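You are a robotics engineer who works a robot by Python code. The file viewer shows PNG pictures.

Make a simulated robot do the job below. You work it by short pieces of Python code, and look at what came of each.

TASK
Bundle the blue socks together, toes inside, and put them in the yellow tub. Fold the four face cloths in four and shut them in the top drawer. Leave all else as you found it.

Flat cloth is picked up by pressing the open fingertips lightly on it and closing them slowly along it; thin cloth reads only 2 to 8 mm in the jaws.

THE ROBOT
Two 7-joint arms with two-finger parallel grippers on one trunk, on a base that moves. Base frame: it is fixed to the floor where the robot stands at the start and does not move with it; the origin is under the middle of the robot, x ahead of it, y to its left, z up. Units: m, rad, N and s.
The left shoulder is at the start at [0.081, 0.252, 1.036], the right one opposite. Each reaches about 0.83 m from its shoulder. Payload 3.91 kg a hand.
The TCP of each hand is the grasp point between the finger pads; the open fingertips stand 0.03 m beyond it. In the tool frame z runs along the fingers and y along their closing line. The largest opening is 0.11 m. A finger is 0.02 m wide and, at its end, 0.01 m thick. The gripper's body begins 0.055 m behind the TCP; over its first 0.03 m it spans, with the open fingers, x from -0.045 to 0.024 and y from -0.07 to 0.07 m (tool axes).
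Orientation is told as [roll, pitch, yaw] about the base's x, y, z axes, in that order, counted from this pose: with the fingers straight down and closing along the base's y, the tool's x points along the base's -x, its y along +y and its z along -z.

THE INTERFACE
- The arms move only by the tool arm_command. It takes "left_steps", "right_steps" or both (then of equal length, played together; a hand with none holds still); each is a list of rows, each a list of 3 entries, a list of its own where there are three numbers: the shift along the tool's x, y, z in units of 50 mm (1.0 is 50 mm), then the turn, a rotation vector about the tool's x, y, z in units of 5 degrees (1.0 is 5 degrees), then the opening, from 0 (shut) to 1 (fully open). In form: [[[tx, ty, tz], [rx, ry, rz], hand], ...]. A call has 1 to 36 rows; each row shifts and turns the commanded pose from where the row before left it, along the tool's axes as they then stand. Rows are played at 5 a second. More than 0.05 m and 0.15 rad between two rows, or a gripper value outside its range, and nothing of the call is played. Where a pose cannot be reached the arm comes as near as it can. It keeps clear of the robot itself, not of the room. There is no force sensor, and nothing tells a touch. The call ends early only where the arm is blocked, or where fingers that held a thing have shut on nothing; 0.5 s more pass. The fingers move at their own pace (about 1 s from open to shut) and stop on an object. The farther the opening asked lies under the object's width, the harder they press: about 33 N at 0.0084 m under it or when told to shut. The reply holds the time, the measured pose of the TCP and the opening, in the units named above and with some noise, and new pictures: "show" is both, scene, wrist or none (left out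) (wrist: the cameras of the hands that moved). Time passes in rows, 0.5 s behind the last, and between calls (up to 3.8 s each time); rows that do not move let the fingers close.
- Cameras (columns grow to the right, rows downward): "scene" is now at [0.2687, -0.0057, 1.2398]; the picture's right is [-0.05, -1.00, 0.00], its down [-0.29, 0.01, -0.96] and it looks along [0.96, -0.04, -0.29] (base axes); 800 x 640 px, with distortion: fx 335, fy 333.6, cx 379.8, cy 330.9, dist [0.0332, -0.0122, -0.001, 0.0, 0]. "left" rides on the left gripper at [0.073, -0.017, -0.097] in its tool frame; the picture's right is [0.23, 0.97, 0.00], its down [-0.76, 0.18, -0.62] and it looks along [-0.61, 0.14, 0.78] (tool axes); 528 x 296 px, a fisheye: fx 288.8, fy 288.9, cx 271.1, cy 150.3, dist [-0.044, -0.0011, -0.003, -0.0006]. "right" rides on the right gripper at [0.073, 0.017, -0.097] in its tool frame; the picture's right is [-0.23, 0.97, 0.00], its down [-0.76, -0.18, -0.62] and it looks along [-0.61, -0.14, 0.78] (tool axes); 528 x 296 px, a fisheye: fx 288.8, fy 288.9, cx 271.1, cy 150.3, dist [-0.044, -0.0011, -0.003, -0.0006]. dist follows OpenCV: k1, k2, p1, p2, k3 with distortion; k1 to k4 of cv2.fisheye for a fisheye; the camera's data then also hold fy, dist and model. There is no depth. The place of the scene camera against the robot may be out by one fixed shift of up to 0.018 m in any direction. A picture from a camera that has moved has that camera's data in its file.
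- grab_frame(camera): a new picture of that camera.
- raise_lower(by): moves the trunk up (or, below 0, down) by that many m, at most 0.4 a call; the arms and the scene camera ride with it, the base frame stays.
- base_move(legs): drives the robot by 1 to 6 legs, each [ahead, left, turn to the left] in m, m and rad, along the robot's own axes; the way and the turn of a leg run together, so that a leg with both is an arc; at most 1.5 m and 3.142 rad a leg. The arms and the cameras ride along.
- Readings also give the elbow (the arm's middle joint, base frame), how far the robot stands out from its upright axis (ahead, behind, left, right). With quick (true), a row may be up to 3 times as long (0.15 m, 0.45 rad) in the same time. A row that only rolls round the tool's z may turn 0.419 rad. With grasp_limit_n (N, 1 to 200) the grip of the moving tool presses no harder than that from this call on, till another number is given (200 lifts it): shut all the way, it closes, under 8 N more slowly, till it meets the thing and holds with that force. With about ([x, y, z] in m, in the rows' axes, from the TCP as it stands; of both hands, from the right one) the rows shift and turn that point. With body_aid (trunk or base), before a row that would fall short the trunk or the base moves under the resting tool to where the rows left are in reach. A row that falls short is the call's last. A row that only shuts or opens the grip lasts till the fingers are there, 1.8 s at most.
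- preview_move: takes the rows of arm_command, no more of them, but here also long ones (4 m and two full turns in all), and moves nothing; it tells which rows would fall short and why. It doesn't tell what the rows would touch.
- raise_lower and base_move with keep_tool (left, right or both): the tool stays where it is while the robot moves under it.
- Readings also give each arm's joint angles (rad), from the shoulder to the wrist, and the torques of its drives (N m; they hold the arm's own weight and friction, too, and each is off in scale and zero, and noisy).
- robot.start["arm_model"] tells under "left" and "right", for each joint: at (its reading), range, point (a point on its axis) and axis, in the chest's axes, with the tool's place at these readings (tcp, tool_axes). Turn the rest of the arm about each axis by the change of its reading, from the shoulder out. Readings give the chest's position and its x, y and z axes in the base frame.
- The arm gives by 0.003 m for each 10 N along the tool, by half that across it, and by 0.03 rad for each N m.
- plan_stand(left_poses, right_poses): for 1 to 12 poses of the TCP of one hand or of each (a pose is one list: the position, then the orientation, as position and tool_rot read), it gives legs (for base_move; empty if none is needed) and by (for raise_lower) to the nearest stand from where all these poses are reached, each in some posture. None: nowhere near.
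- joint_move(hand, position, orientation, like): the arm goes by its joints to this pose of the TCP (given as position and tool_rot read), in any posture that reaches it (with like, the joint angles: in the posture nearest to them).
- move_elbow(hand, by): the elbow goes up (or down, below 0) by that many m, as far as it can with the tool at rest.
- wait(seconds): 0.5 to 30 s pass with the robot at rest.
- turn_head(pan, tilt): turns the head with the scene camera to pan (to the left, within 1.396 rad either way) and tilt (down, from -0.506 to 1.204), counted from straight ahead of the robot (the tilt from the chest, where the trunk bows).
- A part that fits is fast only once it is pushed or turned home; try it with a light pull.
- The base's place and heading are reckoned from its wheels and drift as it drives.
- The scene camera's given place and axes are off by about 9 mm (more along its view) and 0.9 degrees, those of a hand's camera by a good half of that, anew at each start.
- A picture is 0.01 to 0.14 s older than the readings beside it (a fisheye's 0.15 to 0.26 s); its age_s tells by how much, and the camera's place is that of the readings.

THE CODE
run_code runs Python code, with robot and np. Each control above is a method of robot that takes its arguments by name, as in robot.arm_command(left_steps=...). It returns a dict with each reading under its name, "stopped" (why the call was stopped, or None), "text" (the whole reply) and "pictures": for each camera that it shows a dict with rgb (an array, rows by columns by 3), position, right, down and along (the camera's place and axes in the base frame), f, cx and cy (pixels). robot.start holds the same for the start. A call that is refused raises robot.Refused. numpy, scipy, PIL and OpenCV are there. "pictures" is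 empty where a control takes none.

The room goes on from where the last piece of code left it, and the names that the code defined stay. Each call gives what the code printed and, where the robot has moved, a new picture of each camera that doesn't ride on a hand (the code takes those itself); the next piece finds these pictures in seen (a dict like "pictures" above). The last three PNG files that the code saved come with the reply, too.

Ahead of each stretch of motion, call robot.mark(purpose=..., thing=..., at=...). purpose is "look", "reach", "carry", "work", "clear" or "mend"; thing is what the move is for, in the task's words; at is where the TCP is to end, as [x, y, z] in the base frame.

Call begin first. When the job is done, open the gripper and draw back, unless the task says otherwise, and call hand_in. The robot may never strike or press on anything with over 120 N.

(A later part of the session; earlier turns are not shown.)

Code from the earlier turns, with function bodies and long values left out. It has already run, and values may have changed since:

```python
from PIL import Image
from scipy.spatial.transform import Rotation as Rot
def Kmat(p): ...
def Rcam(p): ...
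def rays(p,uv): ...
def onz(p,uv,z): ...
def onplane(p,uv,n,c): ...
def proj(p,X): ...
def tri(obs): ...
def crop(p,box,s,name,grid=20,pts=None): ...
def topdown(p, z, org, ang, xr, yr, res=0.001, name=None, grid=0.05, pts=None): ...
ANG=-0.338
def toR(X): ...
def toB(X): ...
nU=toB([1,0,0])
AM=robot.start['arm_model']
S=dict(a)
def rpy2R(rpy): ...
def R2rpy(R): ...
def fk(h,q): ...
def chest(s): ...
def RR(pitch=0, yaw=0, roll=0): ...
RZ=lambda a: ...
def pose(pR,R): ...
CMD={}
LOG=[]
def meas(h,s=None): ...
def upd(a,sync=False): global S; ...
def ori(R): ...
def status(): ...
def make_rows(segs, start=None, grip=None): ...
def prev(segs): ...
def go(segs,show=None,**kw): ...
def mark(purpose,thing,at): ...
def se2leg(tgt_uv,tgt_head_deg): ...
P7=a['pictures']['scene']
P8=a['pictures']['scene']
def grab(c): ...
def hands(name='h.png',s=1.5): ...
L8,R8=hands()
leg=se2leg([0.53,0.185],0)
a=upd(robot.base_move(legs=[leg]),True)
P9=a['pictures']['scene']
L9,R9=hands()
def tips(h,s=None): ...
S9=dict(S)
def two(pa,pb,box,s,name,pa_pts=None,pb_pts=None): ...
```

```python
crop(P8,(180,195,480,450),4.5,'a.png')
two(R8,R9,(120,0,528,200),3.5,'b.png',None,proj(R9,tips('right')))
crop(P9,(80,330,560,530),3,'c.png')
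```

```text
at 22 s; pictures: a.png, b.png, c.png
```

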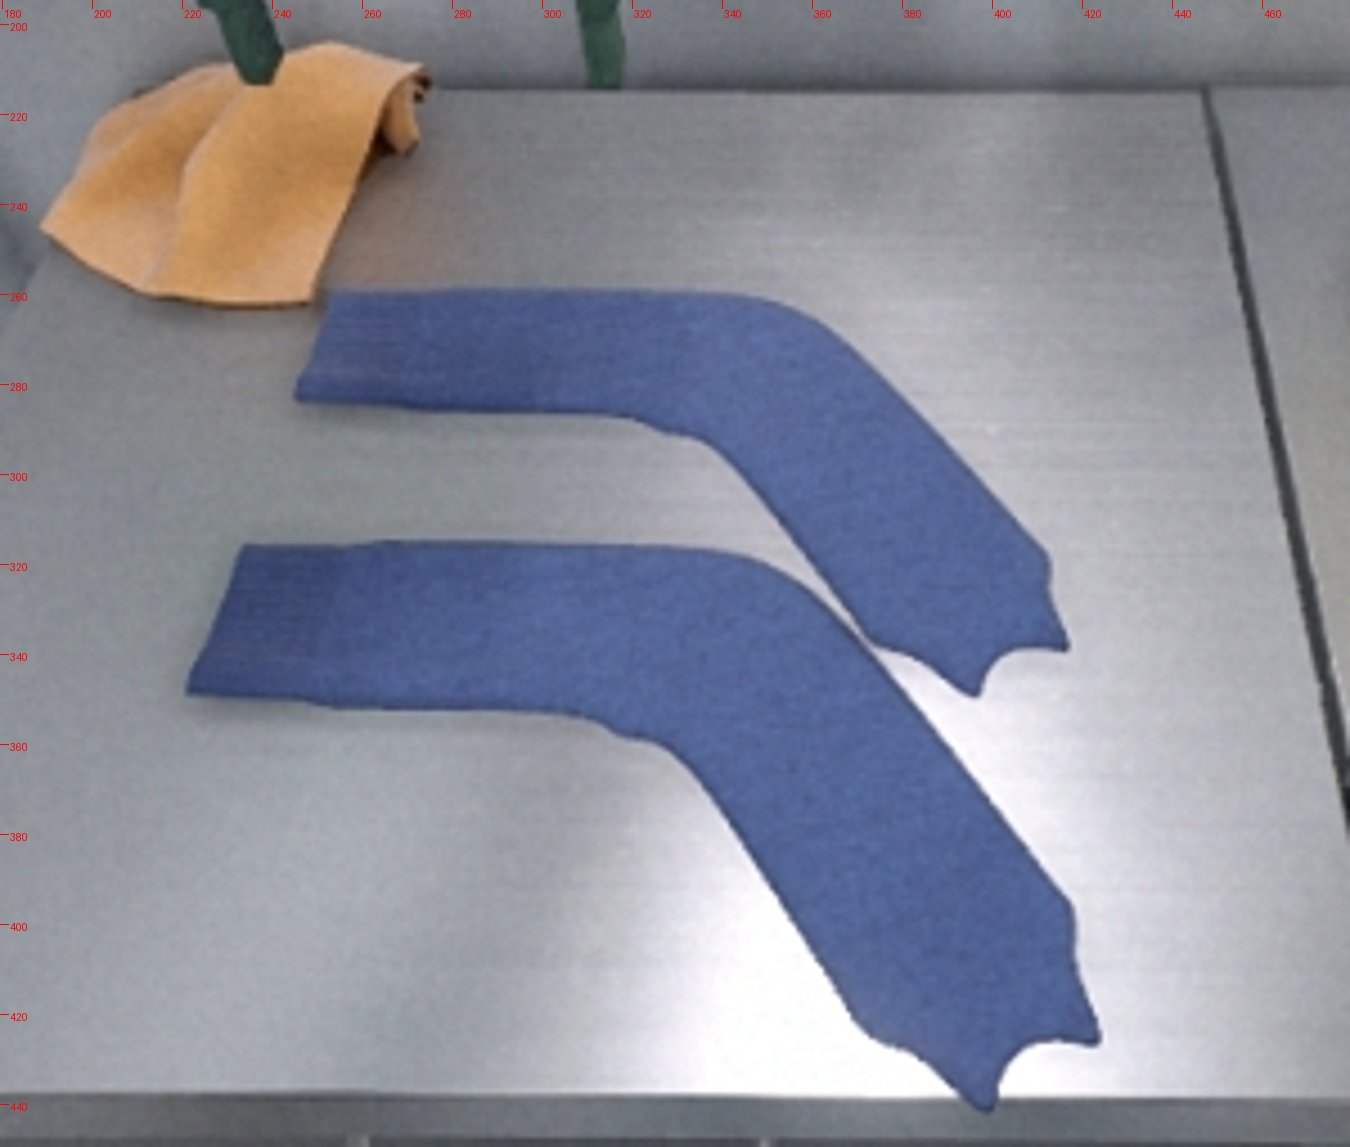

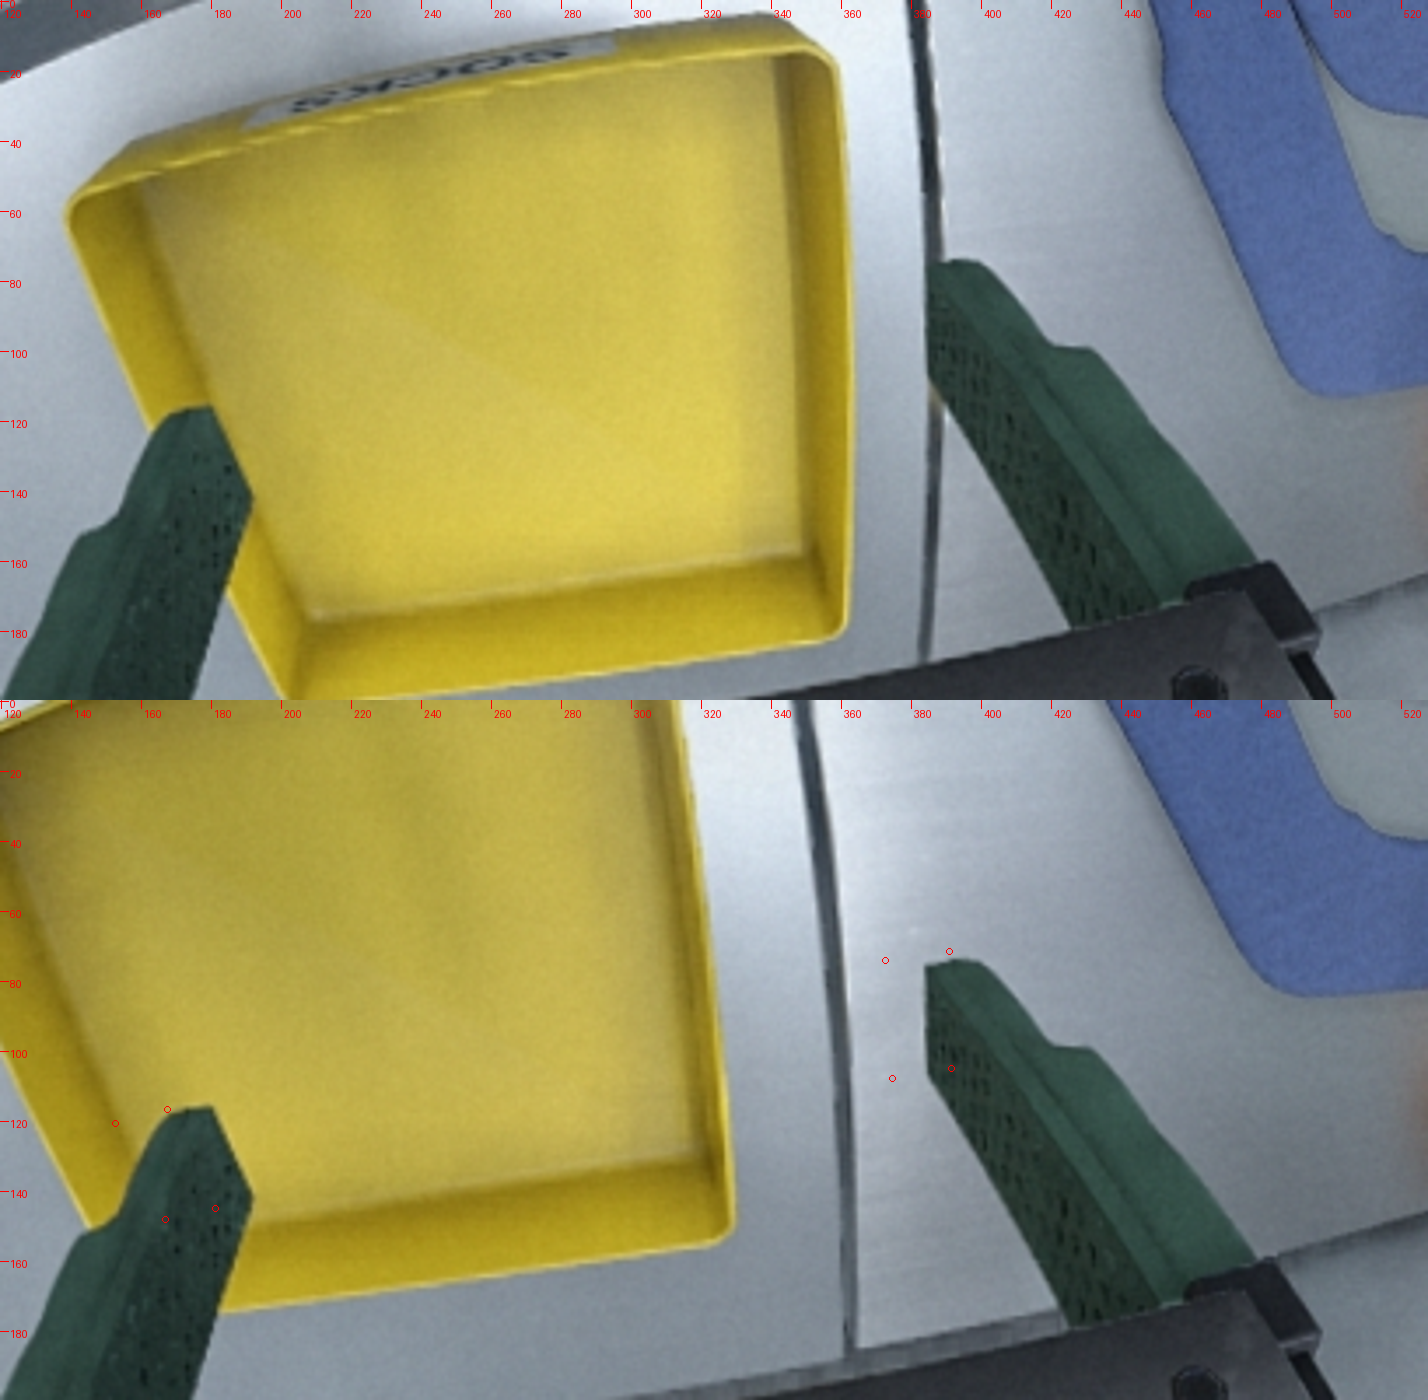

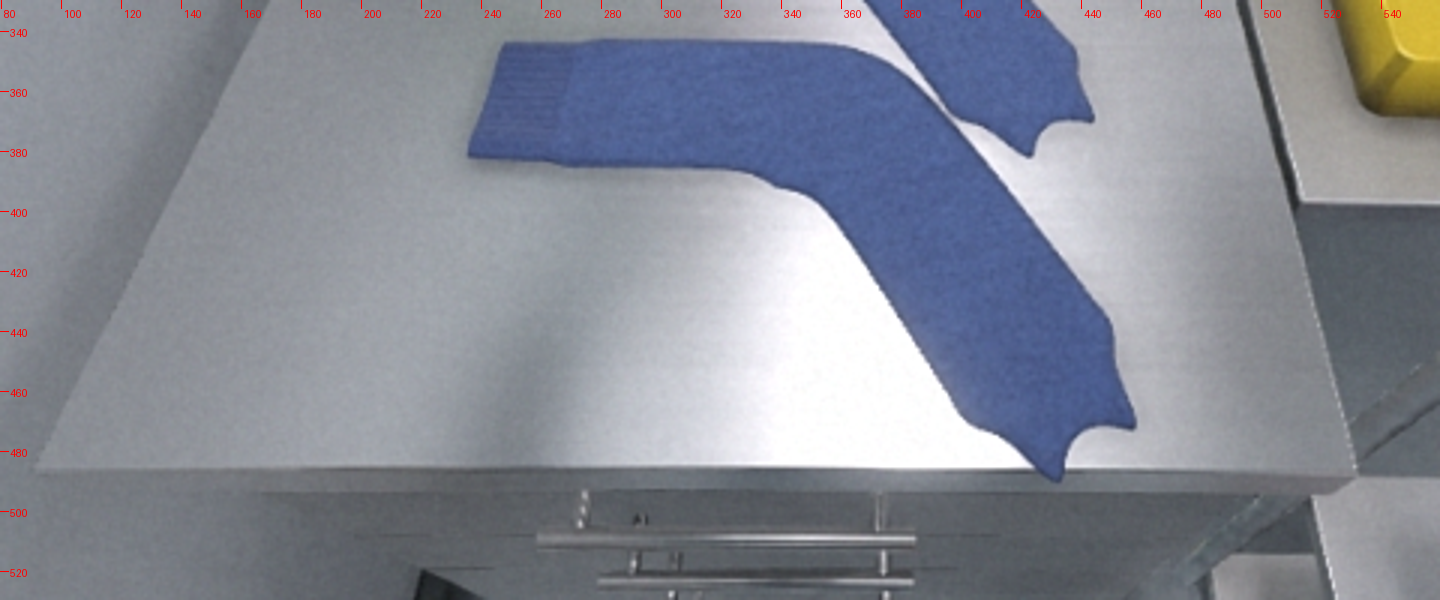

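```python
from scipy.optimize import least_squares
def corr(p,c,base=None,dp=None):
    q=dict(p); R=Rcam(p); R2=R@Rot.from_rotvec(c[:3]).as_matrix(); pos=np.array(p['position'])+R@c[3:6]
    if dp is not None: pos=pos+dp
    if base is not None:
        o=np.r_[base[3:5],0]; Rz=RZ(base[2]); pos=Rz@(pos-o)+o+np.r_[base[:2],0]; R2=Rz@R2
    q['position']=pos; q['right'],q['down'],q['along']=R2.T; return q
def fpt(s,h,x,sg,y=0):
    return np.array(s[h+'_position'])+rpy2R(s[h+'_tool_rot'])@np.array([x,sg*(s[h+'_gripper_width']/2+y),0.03])
PIC={'P9':(P9,'scene',None),'L9':(L9,'left',None),'R9':(R9,'right',None),'P8':(P8,'scene',0),'L8':(L8,'left',0),'R8':(R8,'right',0),'P7':(P7,'scene',1)}
BO=[toB([0.464,0.142]),toB([0.193,0.142])]
FO=[('L9','left',1,-1,0,(166,82)),('L9','left',-1,-1,0,(165,112)),('L9','left',1,1,0,(367,122)),('L9','left',-1,1,0,(355,148)),
('R9','right',1,1,0,(384,75.5)),('R9','right',-1,1,0,(384.5,107)),('R9','right',1,-1,0,(180,115.5)),('R9','right',-1,-1,0,(191.5,141)),
('P9','left',1,1,0,(239.5,213)),('P9','left',-1,1,0,(242.3,206.5)),('P9','left',1,-1,0,(311,214)),
('P9','right',1,1,0,(573,240)),('P9','right',1,-1,0,(662,239)),('P9','right',-1,-1,0,(655.3,231))]
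PT={'cuffFn':(0.003,{'P9':(258.5,307),'P8':(245.3,283.5),'L9':(341.5,9),'L8':(357.5,70.5)}),
'cuffFf':(0.004,{'P9':(266.5,280),'P8':(252.5,259.3),'L9':(321,70.5),'L8':(336,122)}),
'cuffNf':(0.004,{'P9':(247,343.7),'P8':(233.5,316),'L8':(379.5,6.5)}),
'cuffNn':(0.003,{'P9':(235.5,381.7),'P8':(221,348.5),'P7':(260,250)}),
'toeF1':(0.003,{'P9':(423,381.7),'P8':(396.3,349.3)}),'toeF2':(0.003,{'P9':(444,369.5),'P8':(416.8,339)}),
'toeFs':(0.003,{'P9':(438.3,347),'P8':(412.3,318),'R8':(452,28)}),
'toeN1':(0.003,{'P9':(432,489.5),'P8':(399.3,441.3),'P7':(396,304)}),'toeN2':(0.003,{'P9':(458,472),'P8':(423.7,426.3)}),
'or1':(None,{'P9':(261.5,282.5),'P8':(248.5,261.3),'L9':(332.5,64.5),'L8':(346,117)}),
'or2':(None,{'P9':(197.3,264.7),'P8':(188.5,245.3),'L9':(413.5,128.5),'L8':(414.5,166)}),
'BR':(0,{'P9':(467,231),'P8':(446.5,215),'L9':(39.5,129.5),'L8':(63,159.5),'R9':(364.5,185),'P7':(440,163)}),
'FR':(0,{'P9':(531.5,487),'P8':(491,440),'P7':(466,305)}),'FL':(0,{'P9':(92,486),'P8':(88,437),'P7':(166,302)}),
'tubBL':(None,{'P9':(516.5,249),'P8':(489.5,229.5),'R9':(327.5,153.5),'R8':(360,181),'P7':(471,168)}),
'tubFR':(None,{'P9':(711,353),'P8':(662,321),'R8':(139,58)}),
'labL':(None,{'P9':(577.5,365),'R8':(294,9.5)}),
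'purBR':(None,{'P9':(416,123),'P8':(389,106),'P7':(391,58)}),'whBL':(None,{'P9':(448,126),'P8':(420,110),'P7':(415,56)}),
}
names=list(PT); X0=[]
for k in names:
    X0.append(tri([(PIC[n][0],uv) for n,uv in PT[k][1].items()])[0])
def unpack(x): return dict(scene=x[0:6],left=x[6:12],right=x[12:18]),dict(left=x[18:21],right=x[21:24]),x[24:30].reshape(2,3),x[30],x[31],x[32:].reshape(-1,3)
def res(x):
    C,T,B,zc,fw,X=unpack(x); r=[]
    Q={n:corr(p,C[c],None if b is None else np.r_[B[b],BO[b]],T.get(c)) for n,(p,c,b) in PIC.items()}
    for n,h,xs,sg,y,uv in FO: r+=list((proj(Q[n],fpt(S9,h,xs*fw,sg,y)+T[h])[0]-uv)/1.0)
    for k,Xk in zip(names,X):
        for n,uv in PT[k][1].items(): r+=list((proj(Q[n],Xk)[0]-uv)/(1.5 if n=='P7' else 0.8))
        if PT[k][0] is not None: r.append((Xk[2]-zc-PT[k][0])/0.001)
    r+=list(C['scene'][:3]/0.012)+list(C['scene'][3:]/0.013)
    for h in('left','right'): r+=list(C[h][:3]/0.007)+list(C[h][3:]/0.004)+list(T[h]/0.002)
    r+=list(B[0]/[0.002,0.002,0.003])+list(B[1]/[0.005,0.005,0.006])+[(fw-0.01)/0.001]
    return np.array(r)
x0=np.r_[np.zeros(30),0.9,0.01,np.ravel(X0)]
sol=least_squares(res,x0,loss='soft_l1',x_scale=0.01); C,T,B,zc,fw,X=unpack(sol.x)
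cov=np.linalg.inv(sol.jac.T@sol.jac)
print(C,T,B,'zc',zc,np.sqrt(cov[30,30]),fw,'rms',np.sqrt(np.mean(sol.fun**2)),np.abs(sol.fun).max())
for k,Xk in zip(names,X): print(k,toR(Xk))
```

```text
{'scene': array([-0.011 , -0.0043, -0.0033,  0.0071,  0.0115,  0.0212]), 'left': array([ 0.0031, -0.0003,  0.0027,  0.0015, -0.0013, -0.0044]), 'right': array([-0.0057,  0.0001, -0.007 , -0.0065,  0.0001, -0.0013])} {'left': array([-0.0001, -0.0006, -0.0001]), 'right': array([0.0002, 0.0007, 0.0004])} [[ 0.0003 -0.      0.0015]
 [-0.0015  0.0007  0.0023]] zc 0.8723512787936589 0.0028300676929993644 0.009240084655699797 rms 0.5316339121927741 2.917271834102962
cuffFn [1.1062 0.4151 0.876 ]
cuffFf [1.1838 0.4147 0.8763]
cuffNf [1.0211 0.415  0.8759]
cuffNn [0.9441 0.4156 0.8754]
toeF1 [0.9454 0.1078 0.8754]
toeF2 [0.9689 0.0705 0.8753]
toeFs [1.0175 0.0759 0.8754]
toeN1 [0.7817 0.1075 0.8754]
toeN2 [0.8044 0.0698 0.8754]
or1 [1.1717 0.4235 0.8799]
or2 [1.2305 0.5753 0.8753]
BR [ 1.3602 -0.0277  0.8722]
FR [ 0.7868 -0.0273  0.8722]
FL [0.7862 0.5634 0.8724]
tubBL [ 1.2172 -0.0922  0.9311]
tubFR [ 0.9655 -0.3211  0.9338]
labL [ 0.9684 -0.1429  0.8932]
purBR [1.251  0.1244 1.1464]
whBL [1.2513 0.0732 1.1416]
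at 22 s; pictures: none, as the robot has not moved
```

```python
CAL=dict(C); ZC=0.872
def grab(c):
    p=robot.grab_frame(camera=c)['pictures'][c]; return corr(p,CAL[c])
def W(p,uv,z=None): return toR(onz(p,uv,ZC+0.003 if z is None else z))
def PR(p,X): return proj(p,toB(np.array(X,float)))
def td(p,name='t.png',z=None,ur=(0.76,1.38),vr=(-0.06,0.6),res=0.0007,pts=None): topdown(p,ZC+0.003 if z is None else z,(0,0),ANG,ur,vr,res,name,pts=pts)
Q9=grab('scene')
fd=np.array([-0.83,-0.56]); fd/=np.linalg.norm(fd)
toeF=np.array([0.958,0.090]); cuffF=np.array([1.145,0.415])
td(Q9,pts=[toeF-fd*0.018,toeF-fd*0.068,cuffF-[0,0.01],cuffF-[0,0.06]])
gL=np.r_[cuffF-[0,0.035],ZC+0.03]; gR=np.r_[toeF-fd*0.043,ZC+0.03]
prev([dict(left=(gL+[0,0,0.03],RR(),0.45),right=(gR+[0,0,0.03],RR(0,-56),0.45)),dict(left=(gL,),right=(gR,)),dict(left=(gL+[-0.1625,0,0],),right=(gR+[-0.1625,0,0],))]);
```

```text
14 rows: every row is in reach
at 22 s; pictures: scene, t.png
```

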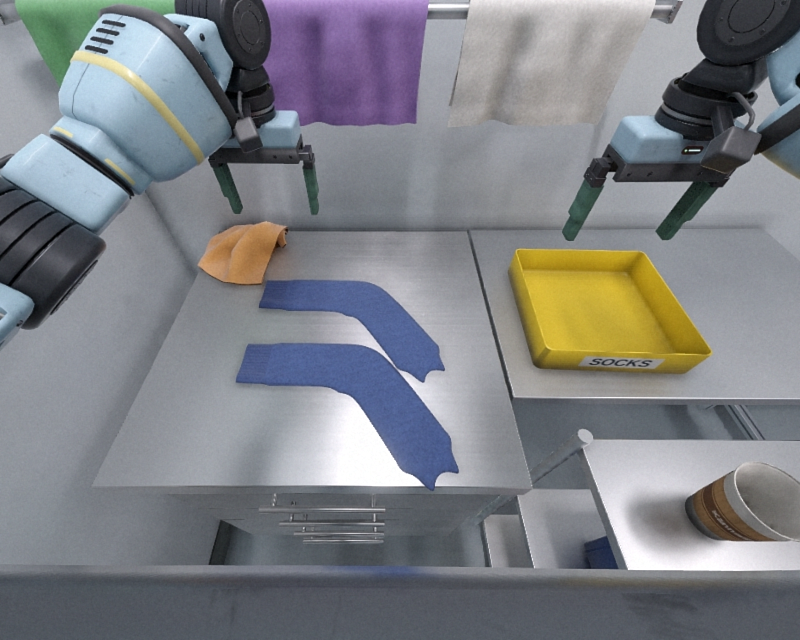

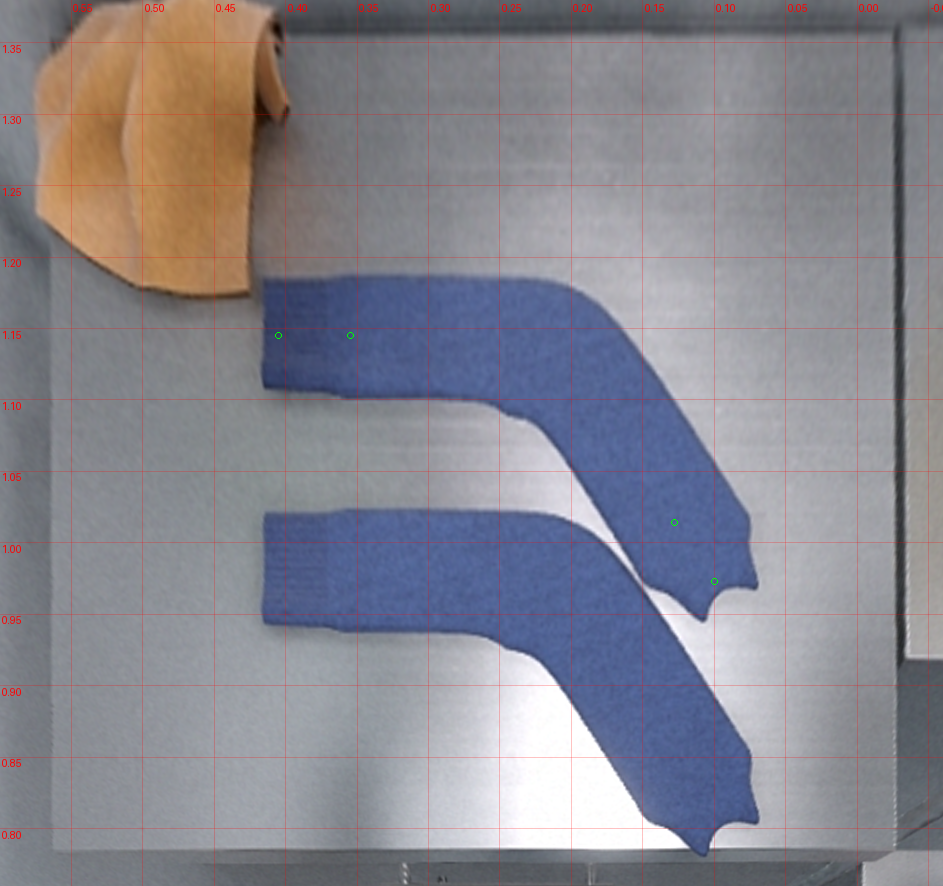

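```python
gL=np.r_[cuffF-[0,0.0345],ZC+0.03]; gR=np.r_[toeF-fd*0.047,ZC+0.03]
mark('reach','blue socks',gL)
a=go([dict(left=(gL+[0,0,0.05],RR(),0.41),right=(gR+[0,0,0.05],RR(0,-56),0.41)),dict(left=(gL+[0,0,0.014],),right=(gR+[0,0,0.014],),v=0.02)]); status()
print(S['left_joint torques'],S['right_joint torques'])
La,Ra=hands()
for nm,p,uvs in(('L',La,None),):
    print(PR(La,[[1.1062,0.4151,0.876],[1.1838,0.4147,0.876],[1.1717,0.4235,0.88]]))
print(PR(Ra,[[0.9454,0.1078,0.8754],[0.9689,0.0705,0.8753],[1.0175,0.0759,0.8754]]))
crop(La,(0,0,528,296),2.2,'a.png',pts=PR(La,[[1.1062,0.4151,0.876],[1.1838,0.4147,0.876],[1.1717,0.4235,0.88]]))
crop(Ra,(0,0,528,296),2.2,'b.png',pts=PR(Ra,[[0.9454,0.1078,0.8754],[0.9689,0.0705,0.8753],[1.0175,0.0759,0.8754]]))
import os; os.remove('h.png')
```

```text
t 24.5 base [0.5258 0.1851] head -0.1 chest [0.5341 0.1835 1.2388] bow 0.24 out [0.67, 0.28, 0.39, 0.41] trunk [-0.488, 0.027]
left [1.1452 0.3815 0.9148] fing [ 0. -0. -1.] close [0. 1. 0.] w 0.045 elb [0.8558 0.4905 1.1039] q [ 1.35  0.24 -0.91  0.85  0.88 -1.63  0.44] cmd-meas [-0.0002 -0.001   0.0012]
right [0.9975 0.1173 0.9151] fing [ 0. -0. -1.] close [0.83 0.56 0.  ] w 0.0447 elb [ 0.8526 -0.1552  1.111 ] q [ 1.4   0.35 -1.4   1.56  1.18 -1.59  2.15] cmd-meas [-0.0006 -0.001   0.0009]
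[21.15, 1.62, 4.63, 4.4, 0.06, 0.04, 0.17] [17.88, 0.73, 7.4, 1.62, 0.04, -0.05, 0.13]
[[347.3162  57.0889]
 [304.3187 167.7254]
 [324.0656 160.0869]]
[[188.7863  85.7514]
 [212.5512 147.4916]
 [287.8853 162.9338]]
at 24 s; pictures: scene, a.png, b.png
```

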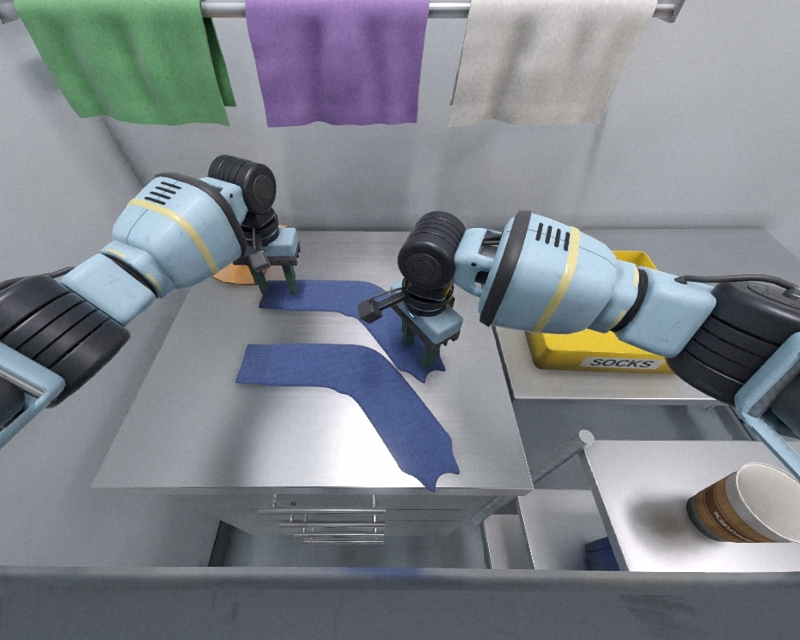

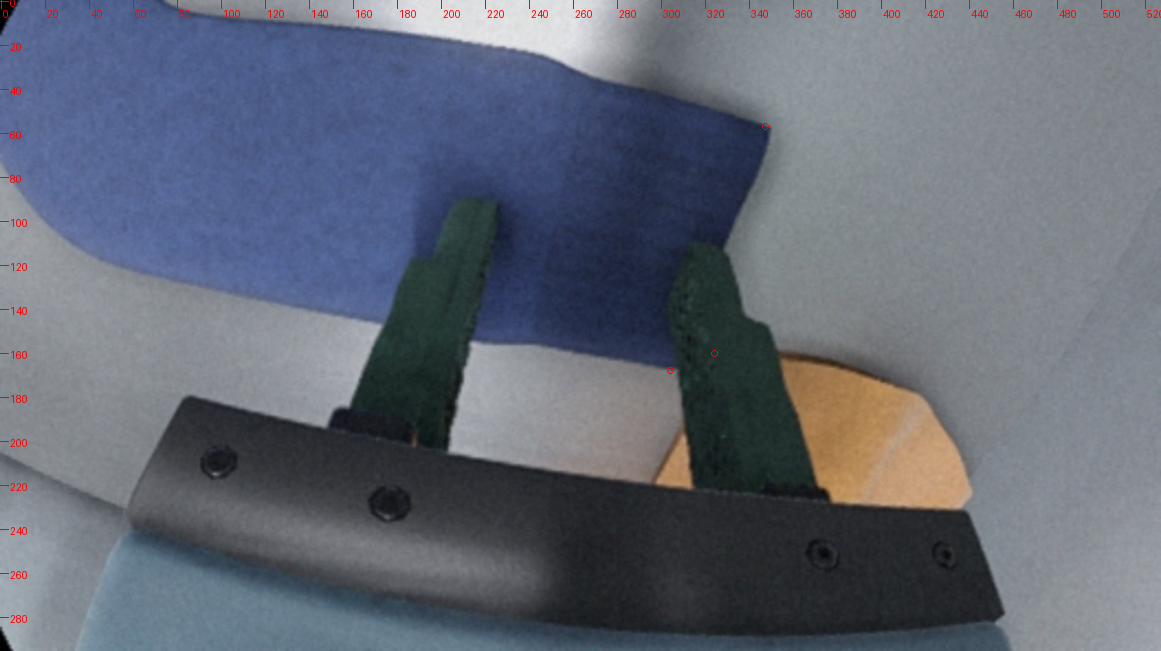

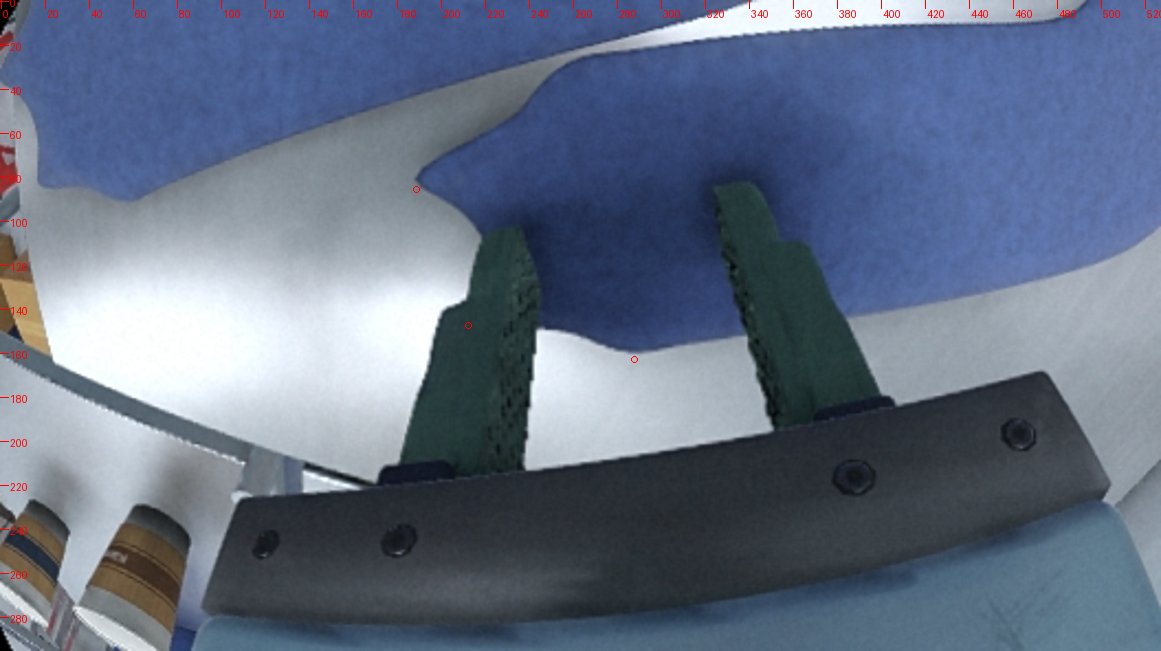

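```python
def jac(h,s=None):
    s=s or S; c,Rc=chest(s); p,R,pts,axs=fk(h,s[h+'_joint angles'])
    return (RZ(-ANG)@Rc@np.cross(axs,p-pts).T)
def fz(h,s0,s=None):
    s=s or S; J=jac(h,s); dt=np.array(s[h+'_joint torques'])-np.array(s0[h+'_joint torques'])
    return float(-J[2]@dt/(J[2]@J[2]))
Sfree=dict(S)
for dz in (0.004,0.001,-0.002):
    go([dict(left=(gL+[0,0,dz],),right=(gR+[0,0,dz],),v=0.006)])
    print(dz,[(h,round(meas(h)[0][2]-0.03,4),round(fz(h,Sfree),1)) for h in('left','right')],S['left_joint torques'][:4],S['right_joint torques'][:4])
    if min(fz(h,Sfree) for h in('left','right'))>4: break
La,Ra=hands()
```

```text
0.004 [('left', np.float64(0.8764), 2.0), ('right', np.float64(0.8755), 1.2)] [20.15, 1.23, 3.86, 3.68] [17.0, -0.56, 7.17, 1.49]
0.001 [('left', np.float64(0.8757), 6.7), ('right', np.float64(0.8747), 5.6)] [17.56, 0.99, 2.55, 2.59] [15.24, 0.58, 5.82, 0.84]
at 26 s; pictures: scene, h.png
```

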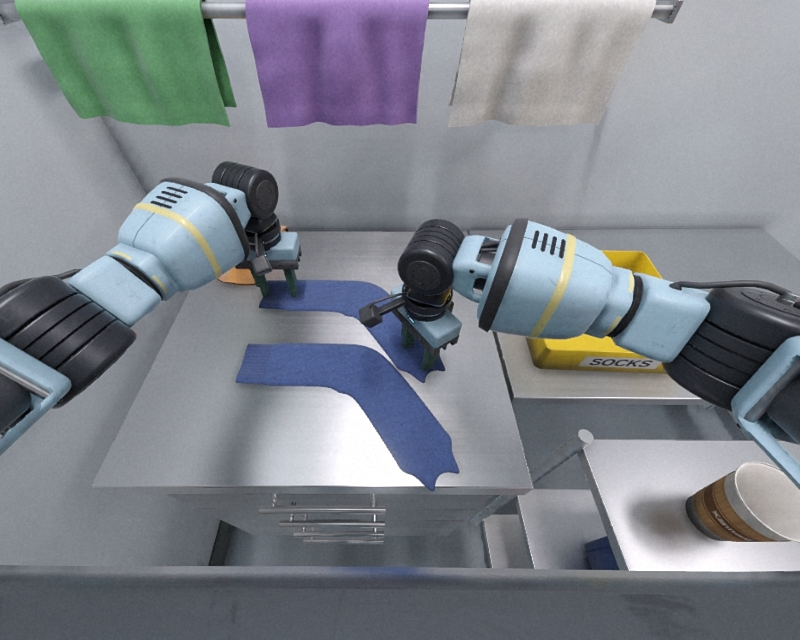

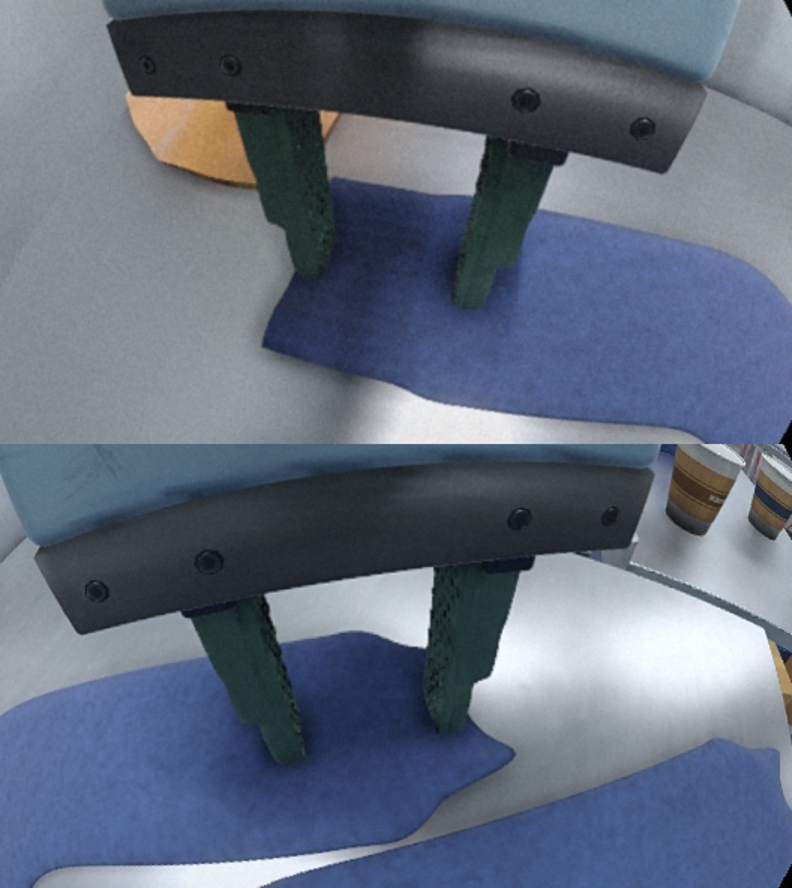

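```python
cL=CMD['left'][0]+[0,-0.018,0]; cR=CMD['right'][0]+np.r_[-fd*0.018,0]
mark('reach','blue socks',cL)
go([dict(left=(cL,None,0),right=(cR,None,0),n=6),dict(n=2)]); status()
mark('carry','blue socks',cL+[-0.1625,0,0.005])
go([dict(left=(cL+[-0.01,0,0.06],),right=(cR+[-0.01,0,0.06],),v=0.02)]); status()
La,Ra=hands()
```

```text
t 27.6 base [0.5258 0.1851] head -0.1 chest [0.5331 0.1831 1.2389] bow 0.24 out [0.67, 0.28, 0.37, 0.39] trunk [-0.488, 0.027]
left [1.1448 0.3636 0.9058] fing [ 0.  0. -1.] close [0. 1. 0.] w 0.0067 elb [0.8578 0.4753 1.103 ] q [ 1.35  0.19 -0.92  0.8   0.86 -1.61  0.45] cmd-meas [ 0.0002 -0.0011 -0.0028]
right [1.0119 0.1267 0.905 ] fing [ 0.  0. -1.] close [0.83 0.56 0.  ] w 0.0035 elb [ 0.8553 -0.1381  1.108 ] q [ 1.4   0.3  -1.4   1.45  1.18 -1.57  2.1 ] cmd-meas [-0.     -0.0004 -0.002 ]
t 28.9 base [0.5257 0.1851] head -0.1 chest [0.5335 0.1832 1.2396] bow 0.24 out [0.66, 0.28, 0.4, 0.4] trunk [-0.488, 0.027]
left [1.1348 0.3634 0.9624] fing [ 0.  0. -1.] close [0. 1. 0.] w 0.0037 elb [0.8587 0.4969 1.1171] q [ 1.39  0.26 -0.92  0.98  0.92 -1.74  0.53] cmd-meas [ 0.0002 -0.0009  0.0006]
right [1.0021 0.1263 0.963 ] fing [ 0.  0. -1.] close [0.83 0.56 0.  ] w 0.0032 elb [ 0.8602 -0.147   1.1299] q [ 1.46  0.32 -1.34  1.56  1.24 -1.68  2.16] cmd-meas [-0.0002  0.      0.    ]
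at 29 s; pictures: scene, h.png
```

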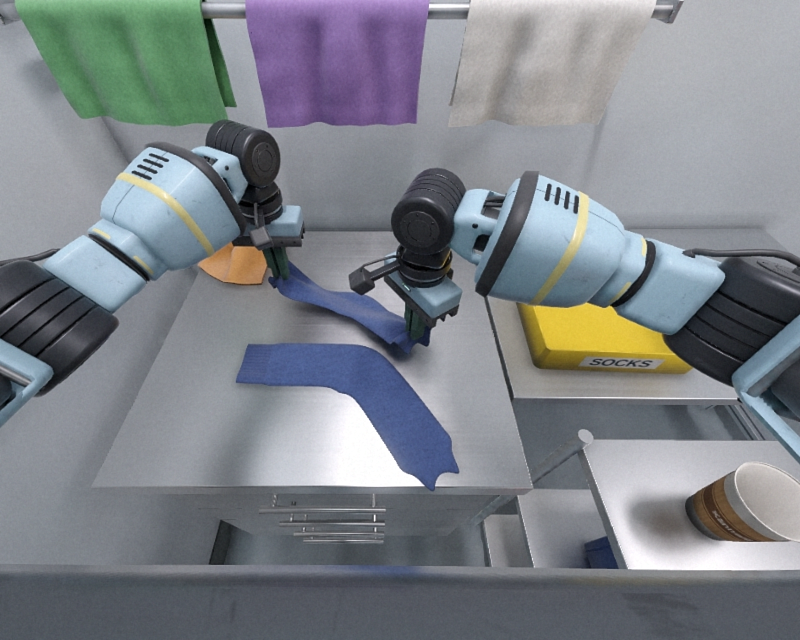

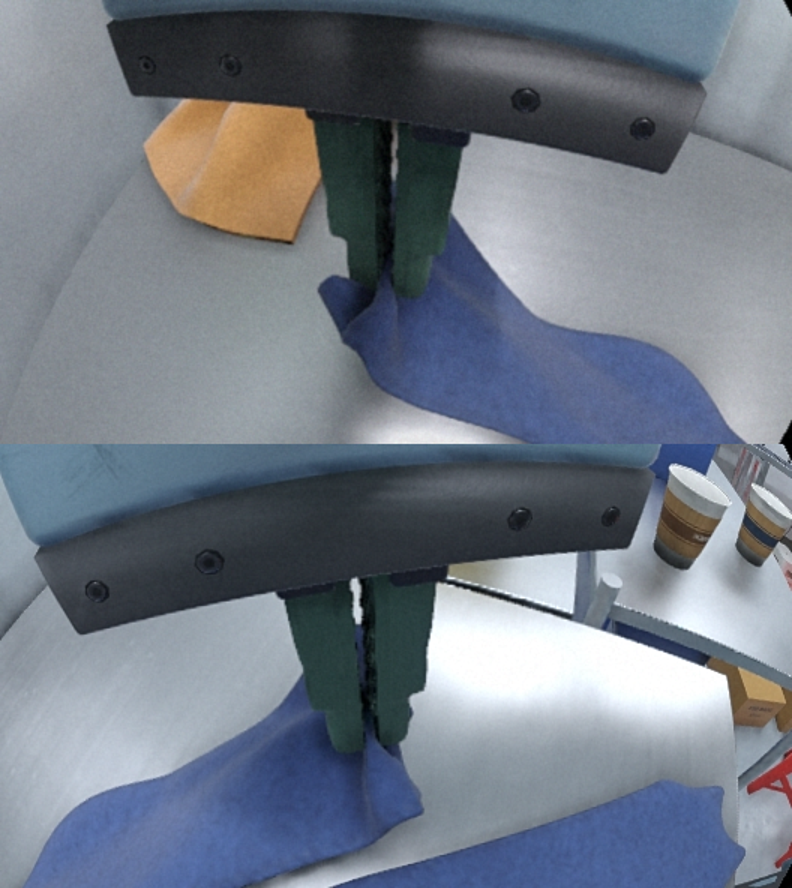

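```python
Q=grab('scene')
print('wall corner',toR(onplane(Q,[(108,120),(150,200)],nU,1.365)))
off=np.array([-0.1625+0.085,-0.046,0.112])
go([dict(left=(cL+[-0.02,-0.02,0.112],),right=(cR+[-0.02,-0.02,0.112],),v=0.025),dict(left=(cL+off,),right=(cR+off,),v=0.02)]); status()
La,Ra=hands()
```

```text
wall corner [[1.365  0.6834 1.1038]
 [1.365  0.6937 0.9442]]
t 33.3 base [0.5257 0.1851] head -0.1 chest [0.5336 0.1833 1.2393] bow 0.24 out [0.59, 0.28, 0.43, 0.46] trunk [-0.488, 0.027]
left [1.0678 0.3174 1.0142] fing [ 0.  0. -1.] close [0. 1. 0.] w 0.0037 elb [0.857  0.5325 1.137 ] q [ 1.46  0.37 -1.1   1.4   1.18 -1.83  0.89] cmd-meas [-0.0003 -0.0009  0.0008]
right [0.9348 0.0801 1.0144] fing [ 0.  0. -1.] close [0.83 0.56 0.  ] w 0.0032 elb [ 0.8449 -0.2107  1.153 ] q [ 1.51  0.53 -1.31  1.94  1.37 -1.76  2.34] cmd-meas [-0.0004  0.0002  0.0006]
at 34 s; pictures: scene, h.png
```

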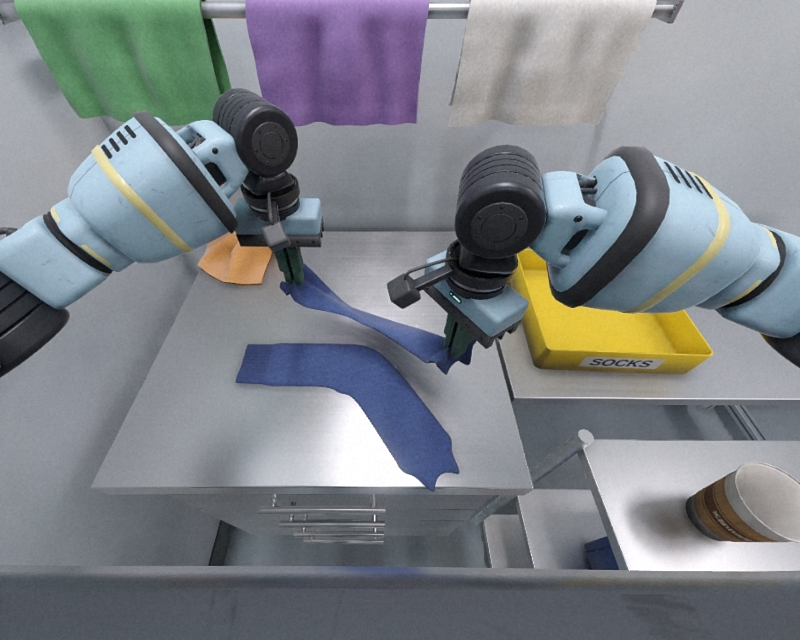

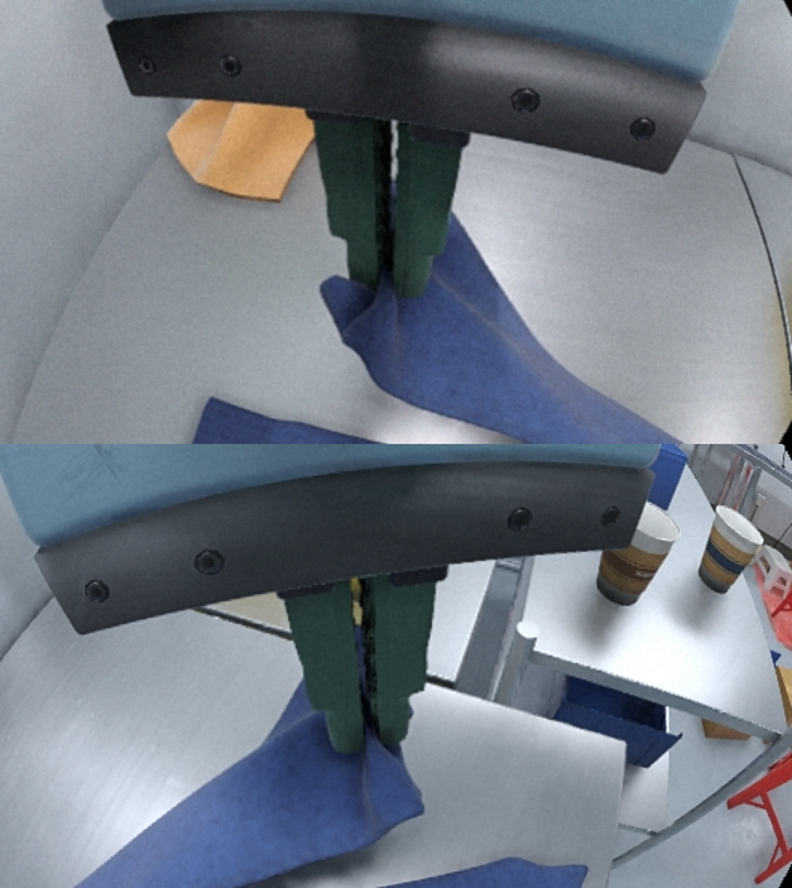

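```python
def simik(h,q,poses,s=None,Wt=None,mid=0.0):
    s=s or S; c,Rc=chest(s); c=toR(c); Rc=RZ(-ANG)@Rc; q=np.array(q,float); rng=np.array(AM[h]['range']); out=[]
    Wi=np.ones(7) if Wt is None else np.array(Wt,float)
    for pt,Rt,*_ in poses:
        for it in range(12):
            p,R,pts,axs=fk(h,q); e=np.r_[Rc.T@(pt-c)-p,Rot.from_matrix(Rc.T@Rt@R.T).as_rotvec()]
            if np.abs(e).max()<2e-4: break
            J=np.vstack([np.cross(axs,p-pts).T,axs.T]); w=Wi.copy()
            for k in range(2):
                dq=(w[:,None]*J.T)@np.linalg.solve((J*w)@J.T+1e-4*np.eye(6),e)
                lim=((q+dq>rng[:,1]-0.06)&(dq>0))|((q+dq<rng[:,0]+0.06)&(dq<0))
                if not lim.any(): break
                w[lim]=1e-4
            q=np.clip(q+dq*min(1,0.2/np.abs(dq).max()),rng[:,0],rng[:,1])
        p,R,pts,axs=fk(h,q); out.append((q.copy(),c+pts@Rc.T,float(np.linalg.norm(c+Rc@p-pt))))
    return out
def interp(s0,s1,h,n=8):
    p0,R0_=meas(h,s0);p1,R1=meas(h,s1);rv=Rot.from_matrix(R0_.T@R1).as_rotvec()
    return [(p0+(p1-p0)*f,R0_@Rot.from_rotvec(rv*f).as_matrix()) for f in np.linspace(0,1,n+1)[1:]]
for i in range(len(LOG)-6,len(LOG)):
    for h in('left','right'):
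        o=simik(h,LOG[i-1][h+'_joint angles'],interp(LOG[i-1],LOG[i],h),LOG[i])
        print(i,h,'pred',o[-1][1][3],'real',toR(LOG[i][h+'_elbow']))
def predict(segs,every=100):
    rows,traj=make_rows(segs)
    for h in traj:
        o=simik(h,S[h+'_joint angles'],traj[h][1:]); E=np.array([x[1][3] for x in o]); Wr=np.array([x[1][5] for x in o])
        print(h,len(o),'rows; elbow end',E[-1],'vmax %.3f zmin %.3f'%(E[:,1].max(),E[:,2].min()),'wrist',Wr[-1],'q',np.round(o[-1][0],2),'err %.4f'%max(x[2] for x in o))
fin=np.array([-0.1625,0,0.008])
sg=[dict(left=(cL+fin,),right=(cR+fin,),v=0.02)]
predict(sg); prev(sg);
```

```text
7 left pred [0.8563 0.4923 1.1055] real [0.8558 0.4905 1.1039]
7 right pred [ 0.8389 -0.1455  1.0776] real [ 0.8526 -0.1552  1.111 ]
8 left pred [0.855  0.488  1.1019] real [0.8556 0.4883 1.1021]
8 right pred [ 0.8505 -0.1543  1.1071] real [ 0.8503 -0.1547  1.1061]
9 left pred [0.8554 0.4857 1.103 ] real [0.8554 0.4851 1.103 ]
9 right pred [ 0.8498 -0.1544  1.1064] real [ 0.85   -0.1537  1.1058]
10 left pred [0.8568 0.4754 1.1029] real [0.8578 0.4753 1.103 ]
10 right pred [ 0.8547 -0.1384  1.1085] real [ 0.8553 -0.1381  1.108 ]
11 left pred [0.8583 0.4953 1.1141] real [0.8587 0.4969 1.1171]
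11 right pred [ 0.8614 -0.1475  1.132 ] real [ 0.8602 -0.147   1.1299]
12 left pred [0.8519 0.5162 1.1098] real [0.857  0.5325 1.137 ]
12 right pred [ 0.8431 -0.2082  1.1435] real [ 0.8449 -0.2107  1.153 ]
left 8 rows; elbow end [0.7939 0.6057 1.0783] vmax 0.606 zmin 1.078 wrist [0.9824 0.3625 1.101 ] q [ 1.19  0.62 -1.14  1.75  1.09 -1.69  1.  ] err 0.0001
right 8 rows; elbow end [ 0.8313 -0.1814  1.0871] vmax -0.181 zmin 1.087 wrist [0.8493 0.1264 1.1011] q [ 1.31  0.44 -1.5   2.07  1.11 -1.66  2.58] err 0.0001
8 rows: every row is in reach
at 38 s; pictures: scene
```

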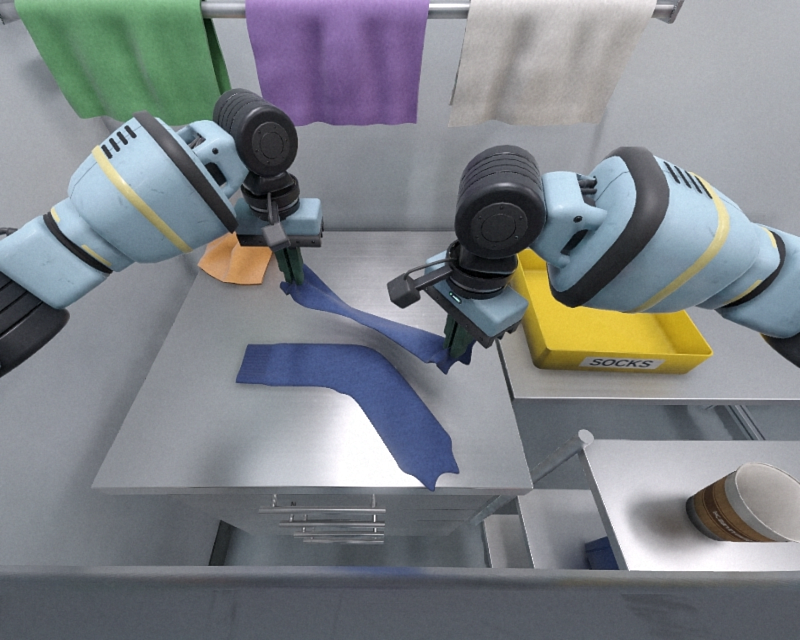

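```python
def RX(d): return Rot.from_euler('x',d,degrees=True).as_matrix()
def RY(d): return Rot.from_euler('y',d,degrees=True).as_matrix()
def T_(tip,R,g=None): return (np.array(tip,float)-0.03*R[:,2],R,g)
tipL=cL+fin-[0,0,0.03]
for rx in (0,15,25,35):
    R=RX(rx)@RR(); print(rx,ori(R)); predict([dict(left=T_(tipL,R),v=0.02)])
```

```text
0 fing [ 0.  0. -1.] close [0. 1. 0.]
left 8 rows; elbow end [0.7939 0.6057 1.0783] vmax 0.606 zmin 1.078 wrist [0.9824 0.3625 1.101 ] q [ 1.19  0.62 -1.14  1.75  1.09 -1.69  1.  ] err 0.0001
15 fing [ 0.    0.26 -0.97] close [0.   0.97 0.26]
left 8 rows; elbow end [0.8211 0.5686 1.0869] vmax 0.569 zmin 1.087 wrist [0.9824 0.3056 1.0936] q [ 1.28  0.5  -1.28  1.69  0.99 -1.87  1.09] err 0.0001
25 fing [ 0.    0.42 -0.91] close [0.   0.91 0.42]
left 8 rows; elbow end [0.8404 0.5426 1.1028] vmax 0.543 zmin 1.103 wrist [0.9824 0.2696 1.0804] q [ 1.37  0.41 -1.44  1.62  0.99 -1.94  1.15] err 0.0001
35 fing [ 0.    0.57 -0.82] close [0.   0.82 0.57]
left 8 rows; elbow end [0.8614 0.5113 1.1319] vmax 0.533 zmin 1.118 wrist [0.9824 0.2363 1.0613] q [ 1.5   0.32 -1.67  1.53  1.08 -1.95  1.23] err 0.0001
at 38 s; pictures: none, as the robot has not moved
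```

```python
RL=RX(20)@RR()
mark('carry','blue socks',cL+fin)
go([dict(left=T_(tipL+[0,0,0.003],RL),right=(cR+fin+[0,0,0.001],),v=0.016)]); status()
Q=grab('scene'); La,Ra=hands()
```

```text
t 40.4 base [0.5258 0.1851] head -0.1 chest [0.5332 0.1831 1.2399] bow 0.23 out [0.5, 0.28, 0.44, 0.43] trunk [-0.488, 0.027]
left [0.9829 0.3524 0.9112] fing [-0.    0.34 -0.94] close [0.   0.94 0.34] w 0.0037 elb [0.8423 0.5588 1.1261] q [ 1.44  0.47 -1.52  1.65  1.11 -1.81  1.17] cmd-meas [-0.0004 -0.0001  0.001 ]
right [0.8498 0.1262 0.9122] fing [ 0. -0. -1.] close [0.83 0.56 0.  ] w 0.0032 elb [ 0.83   -0.1809  1.086 ] q [ 1.31  0.43 -1.49  2.07  1.11 -1.67  2.57] cmd-meas [-0.0004  0.0001 -0.0002]
at 40 s; pictures: scene, h.png
```

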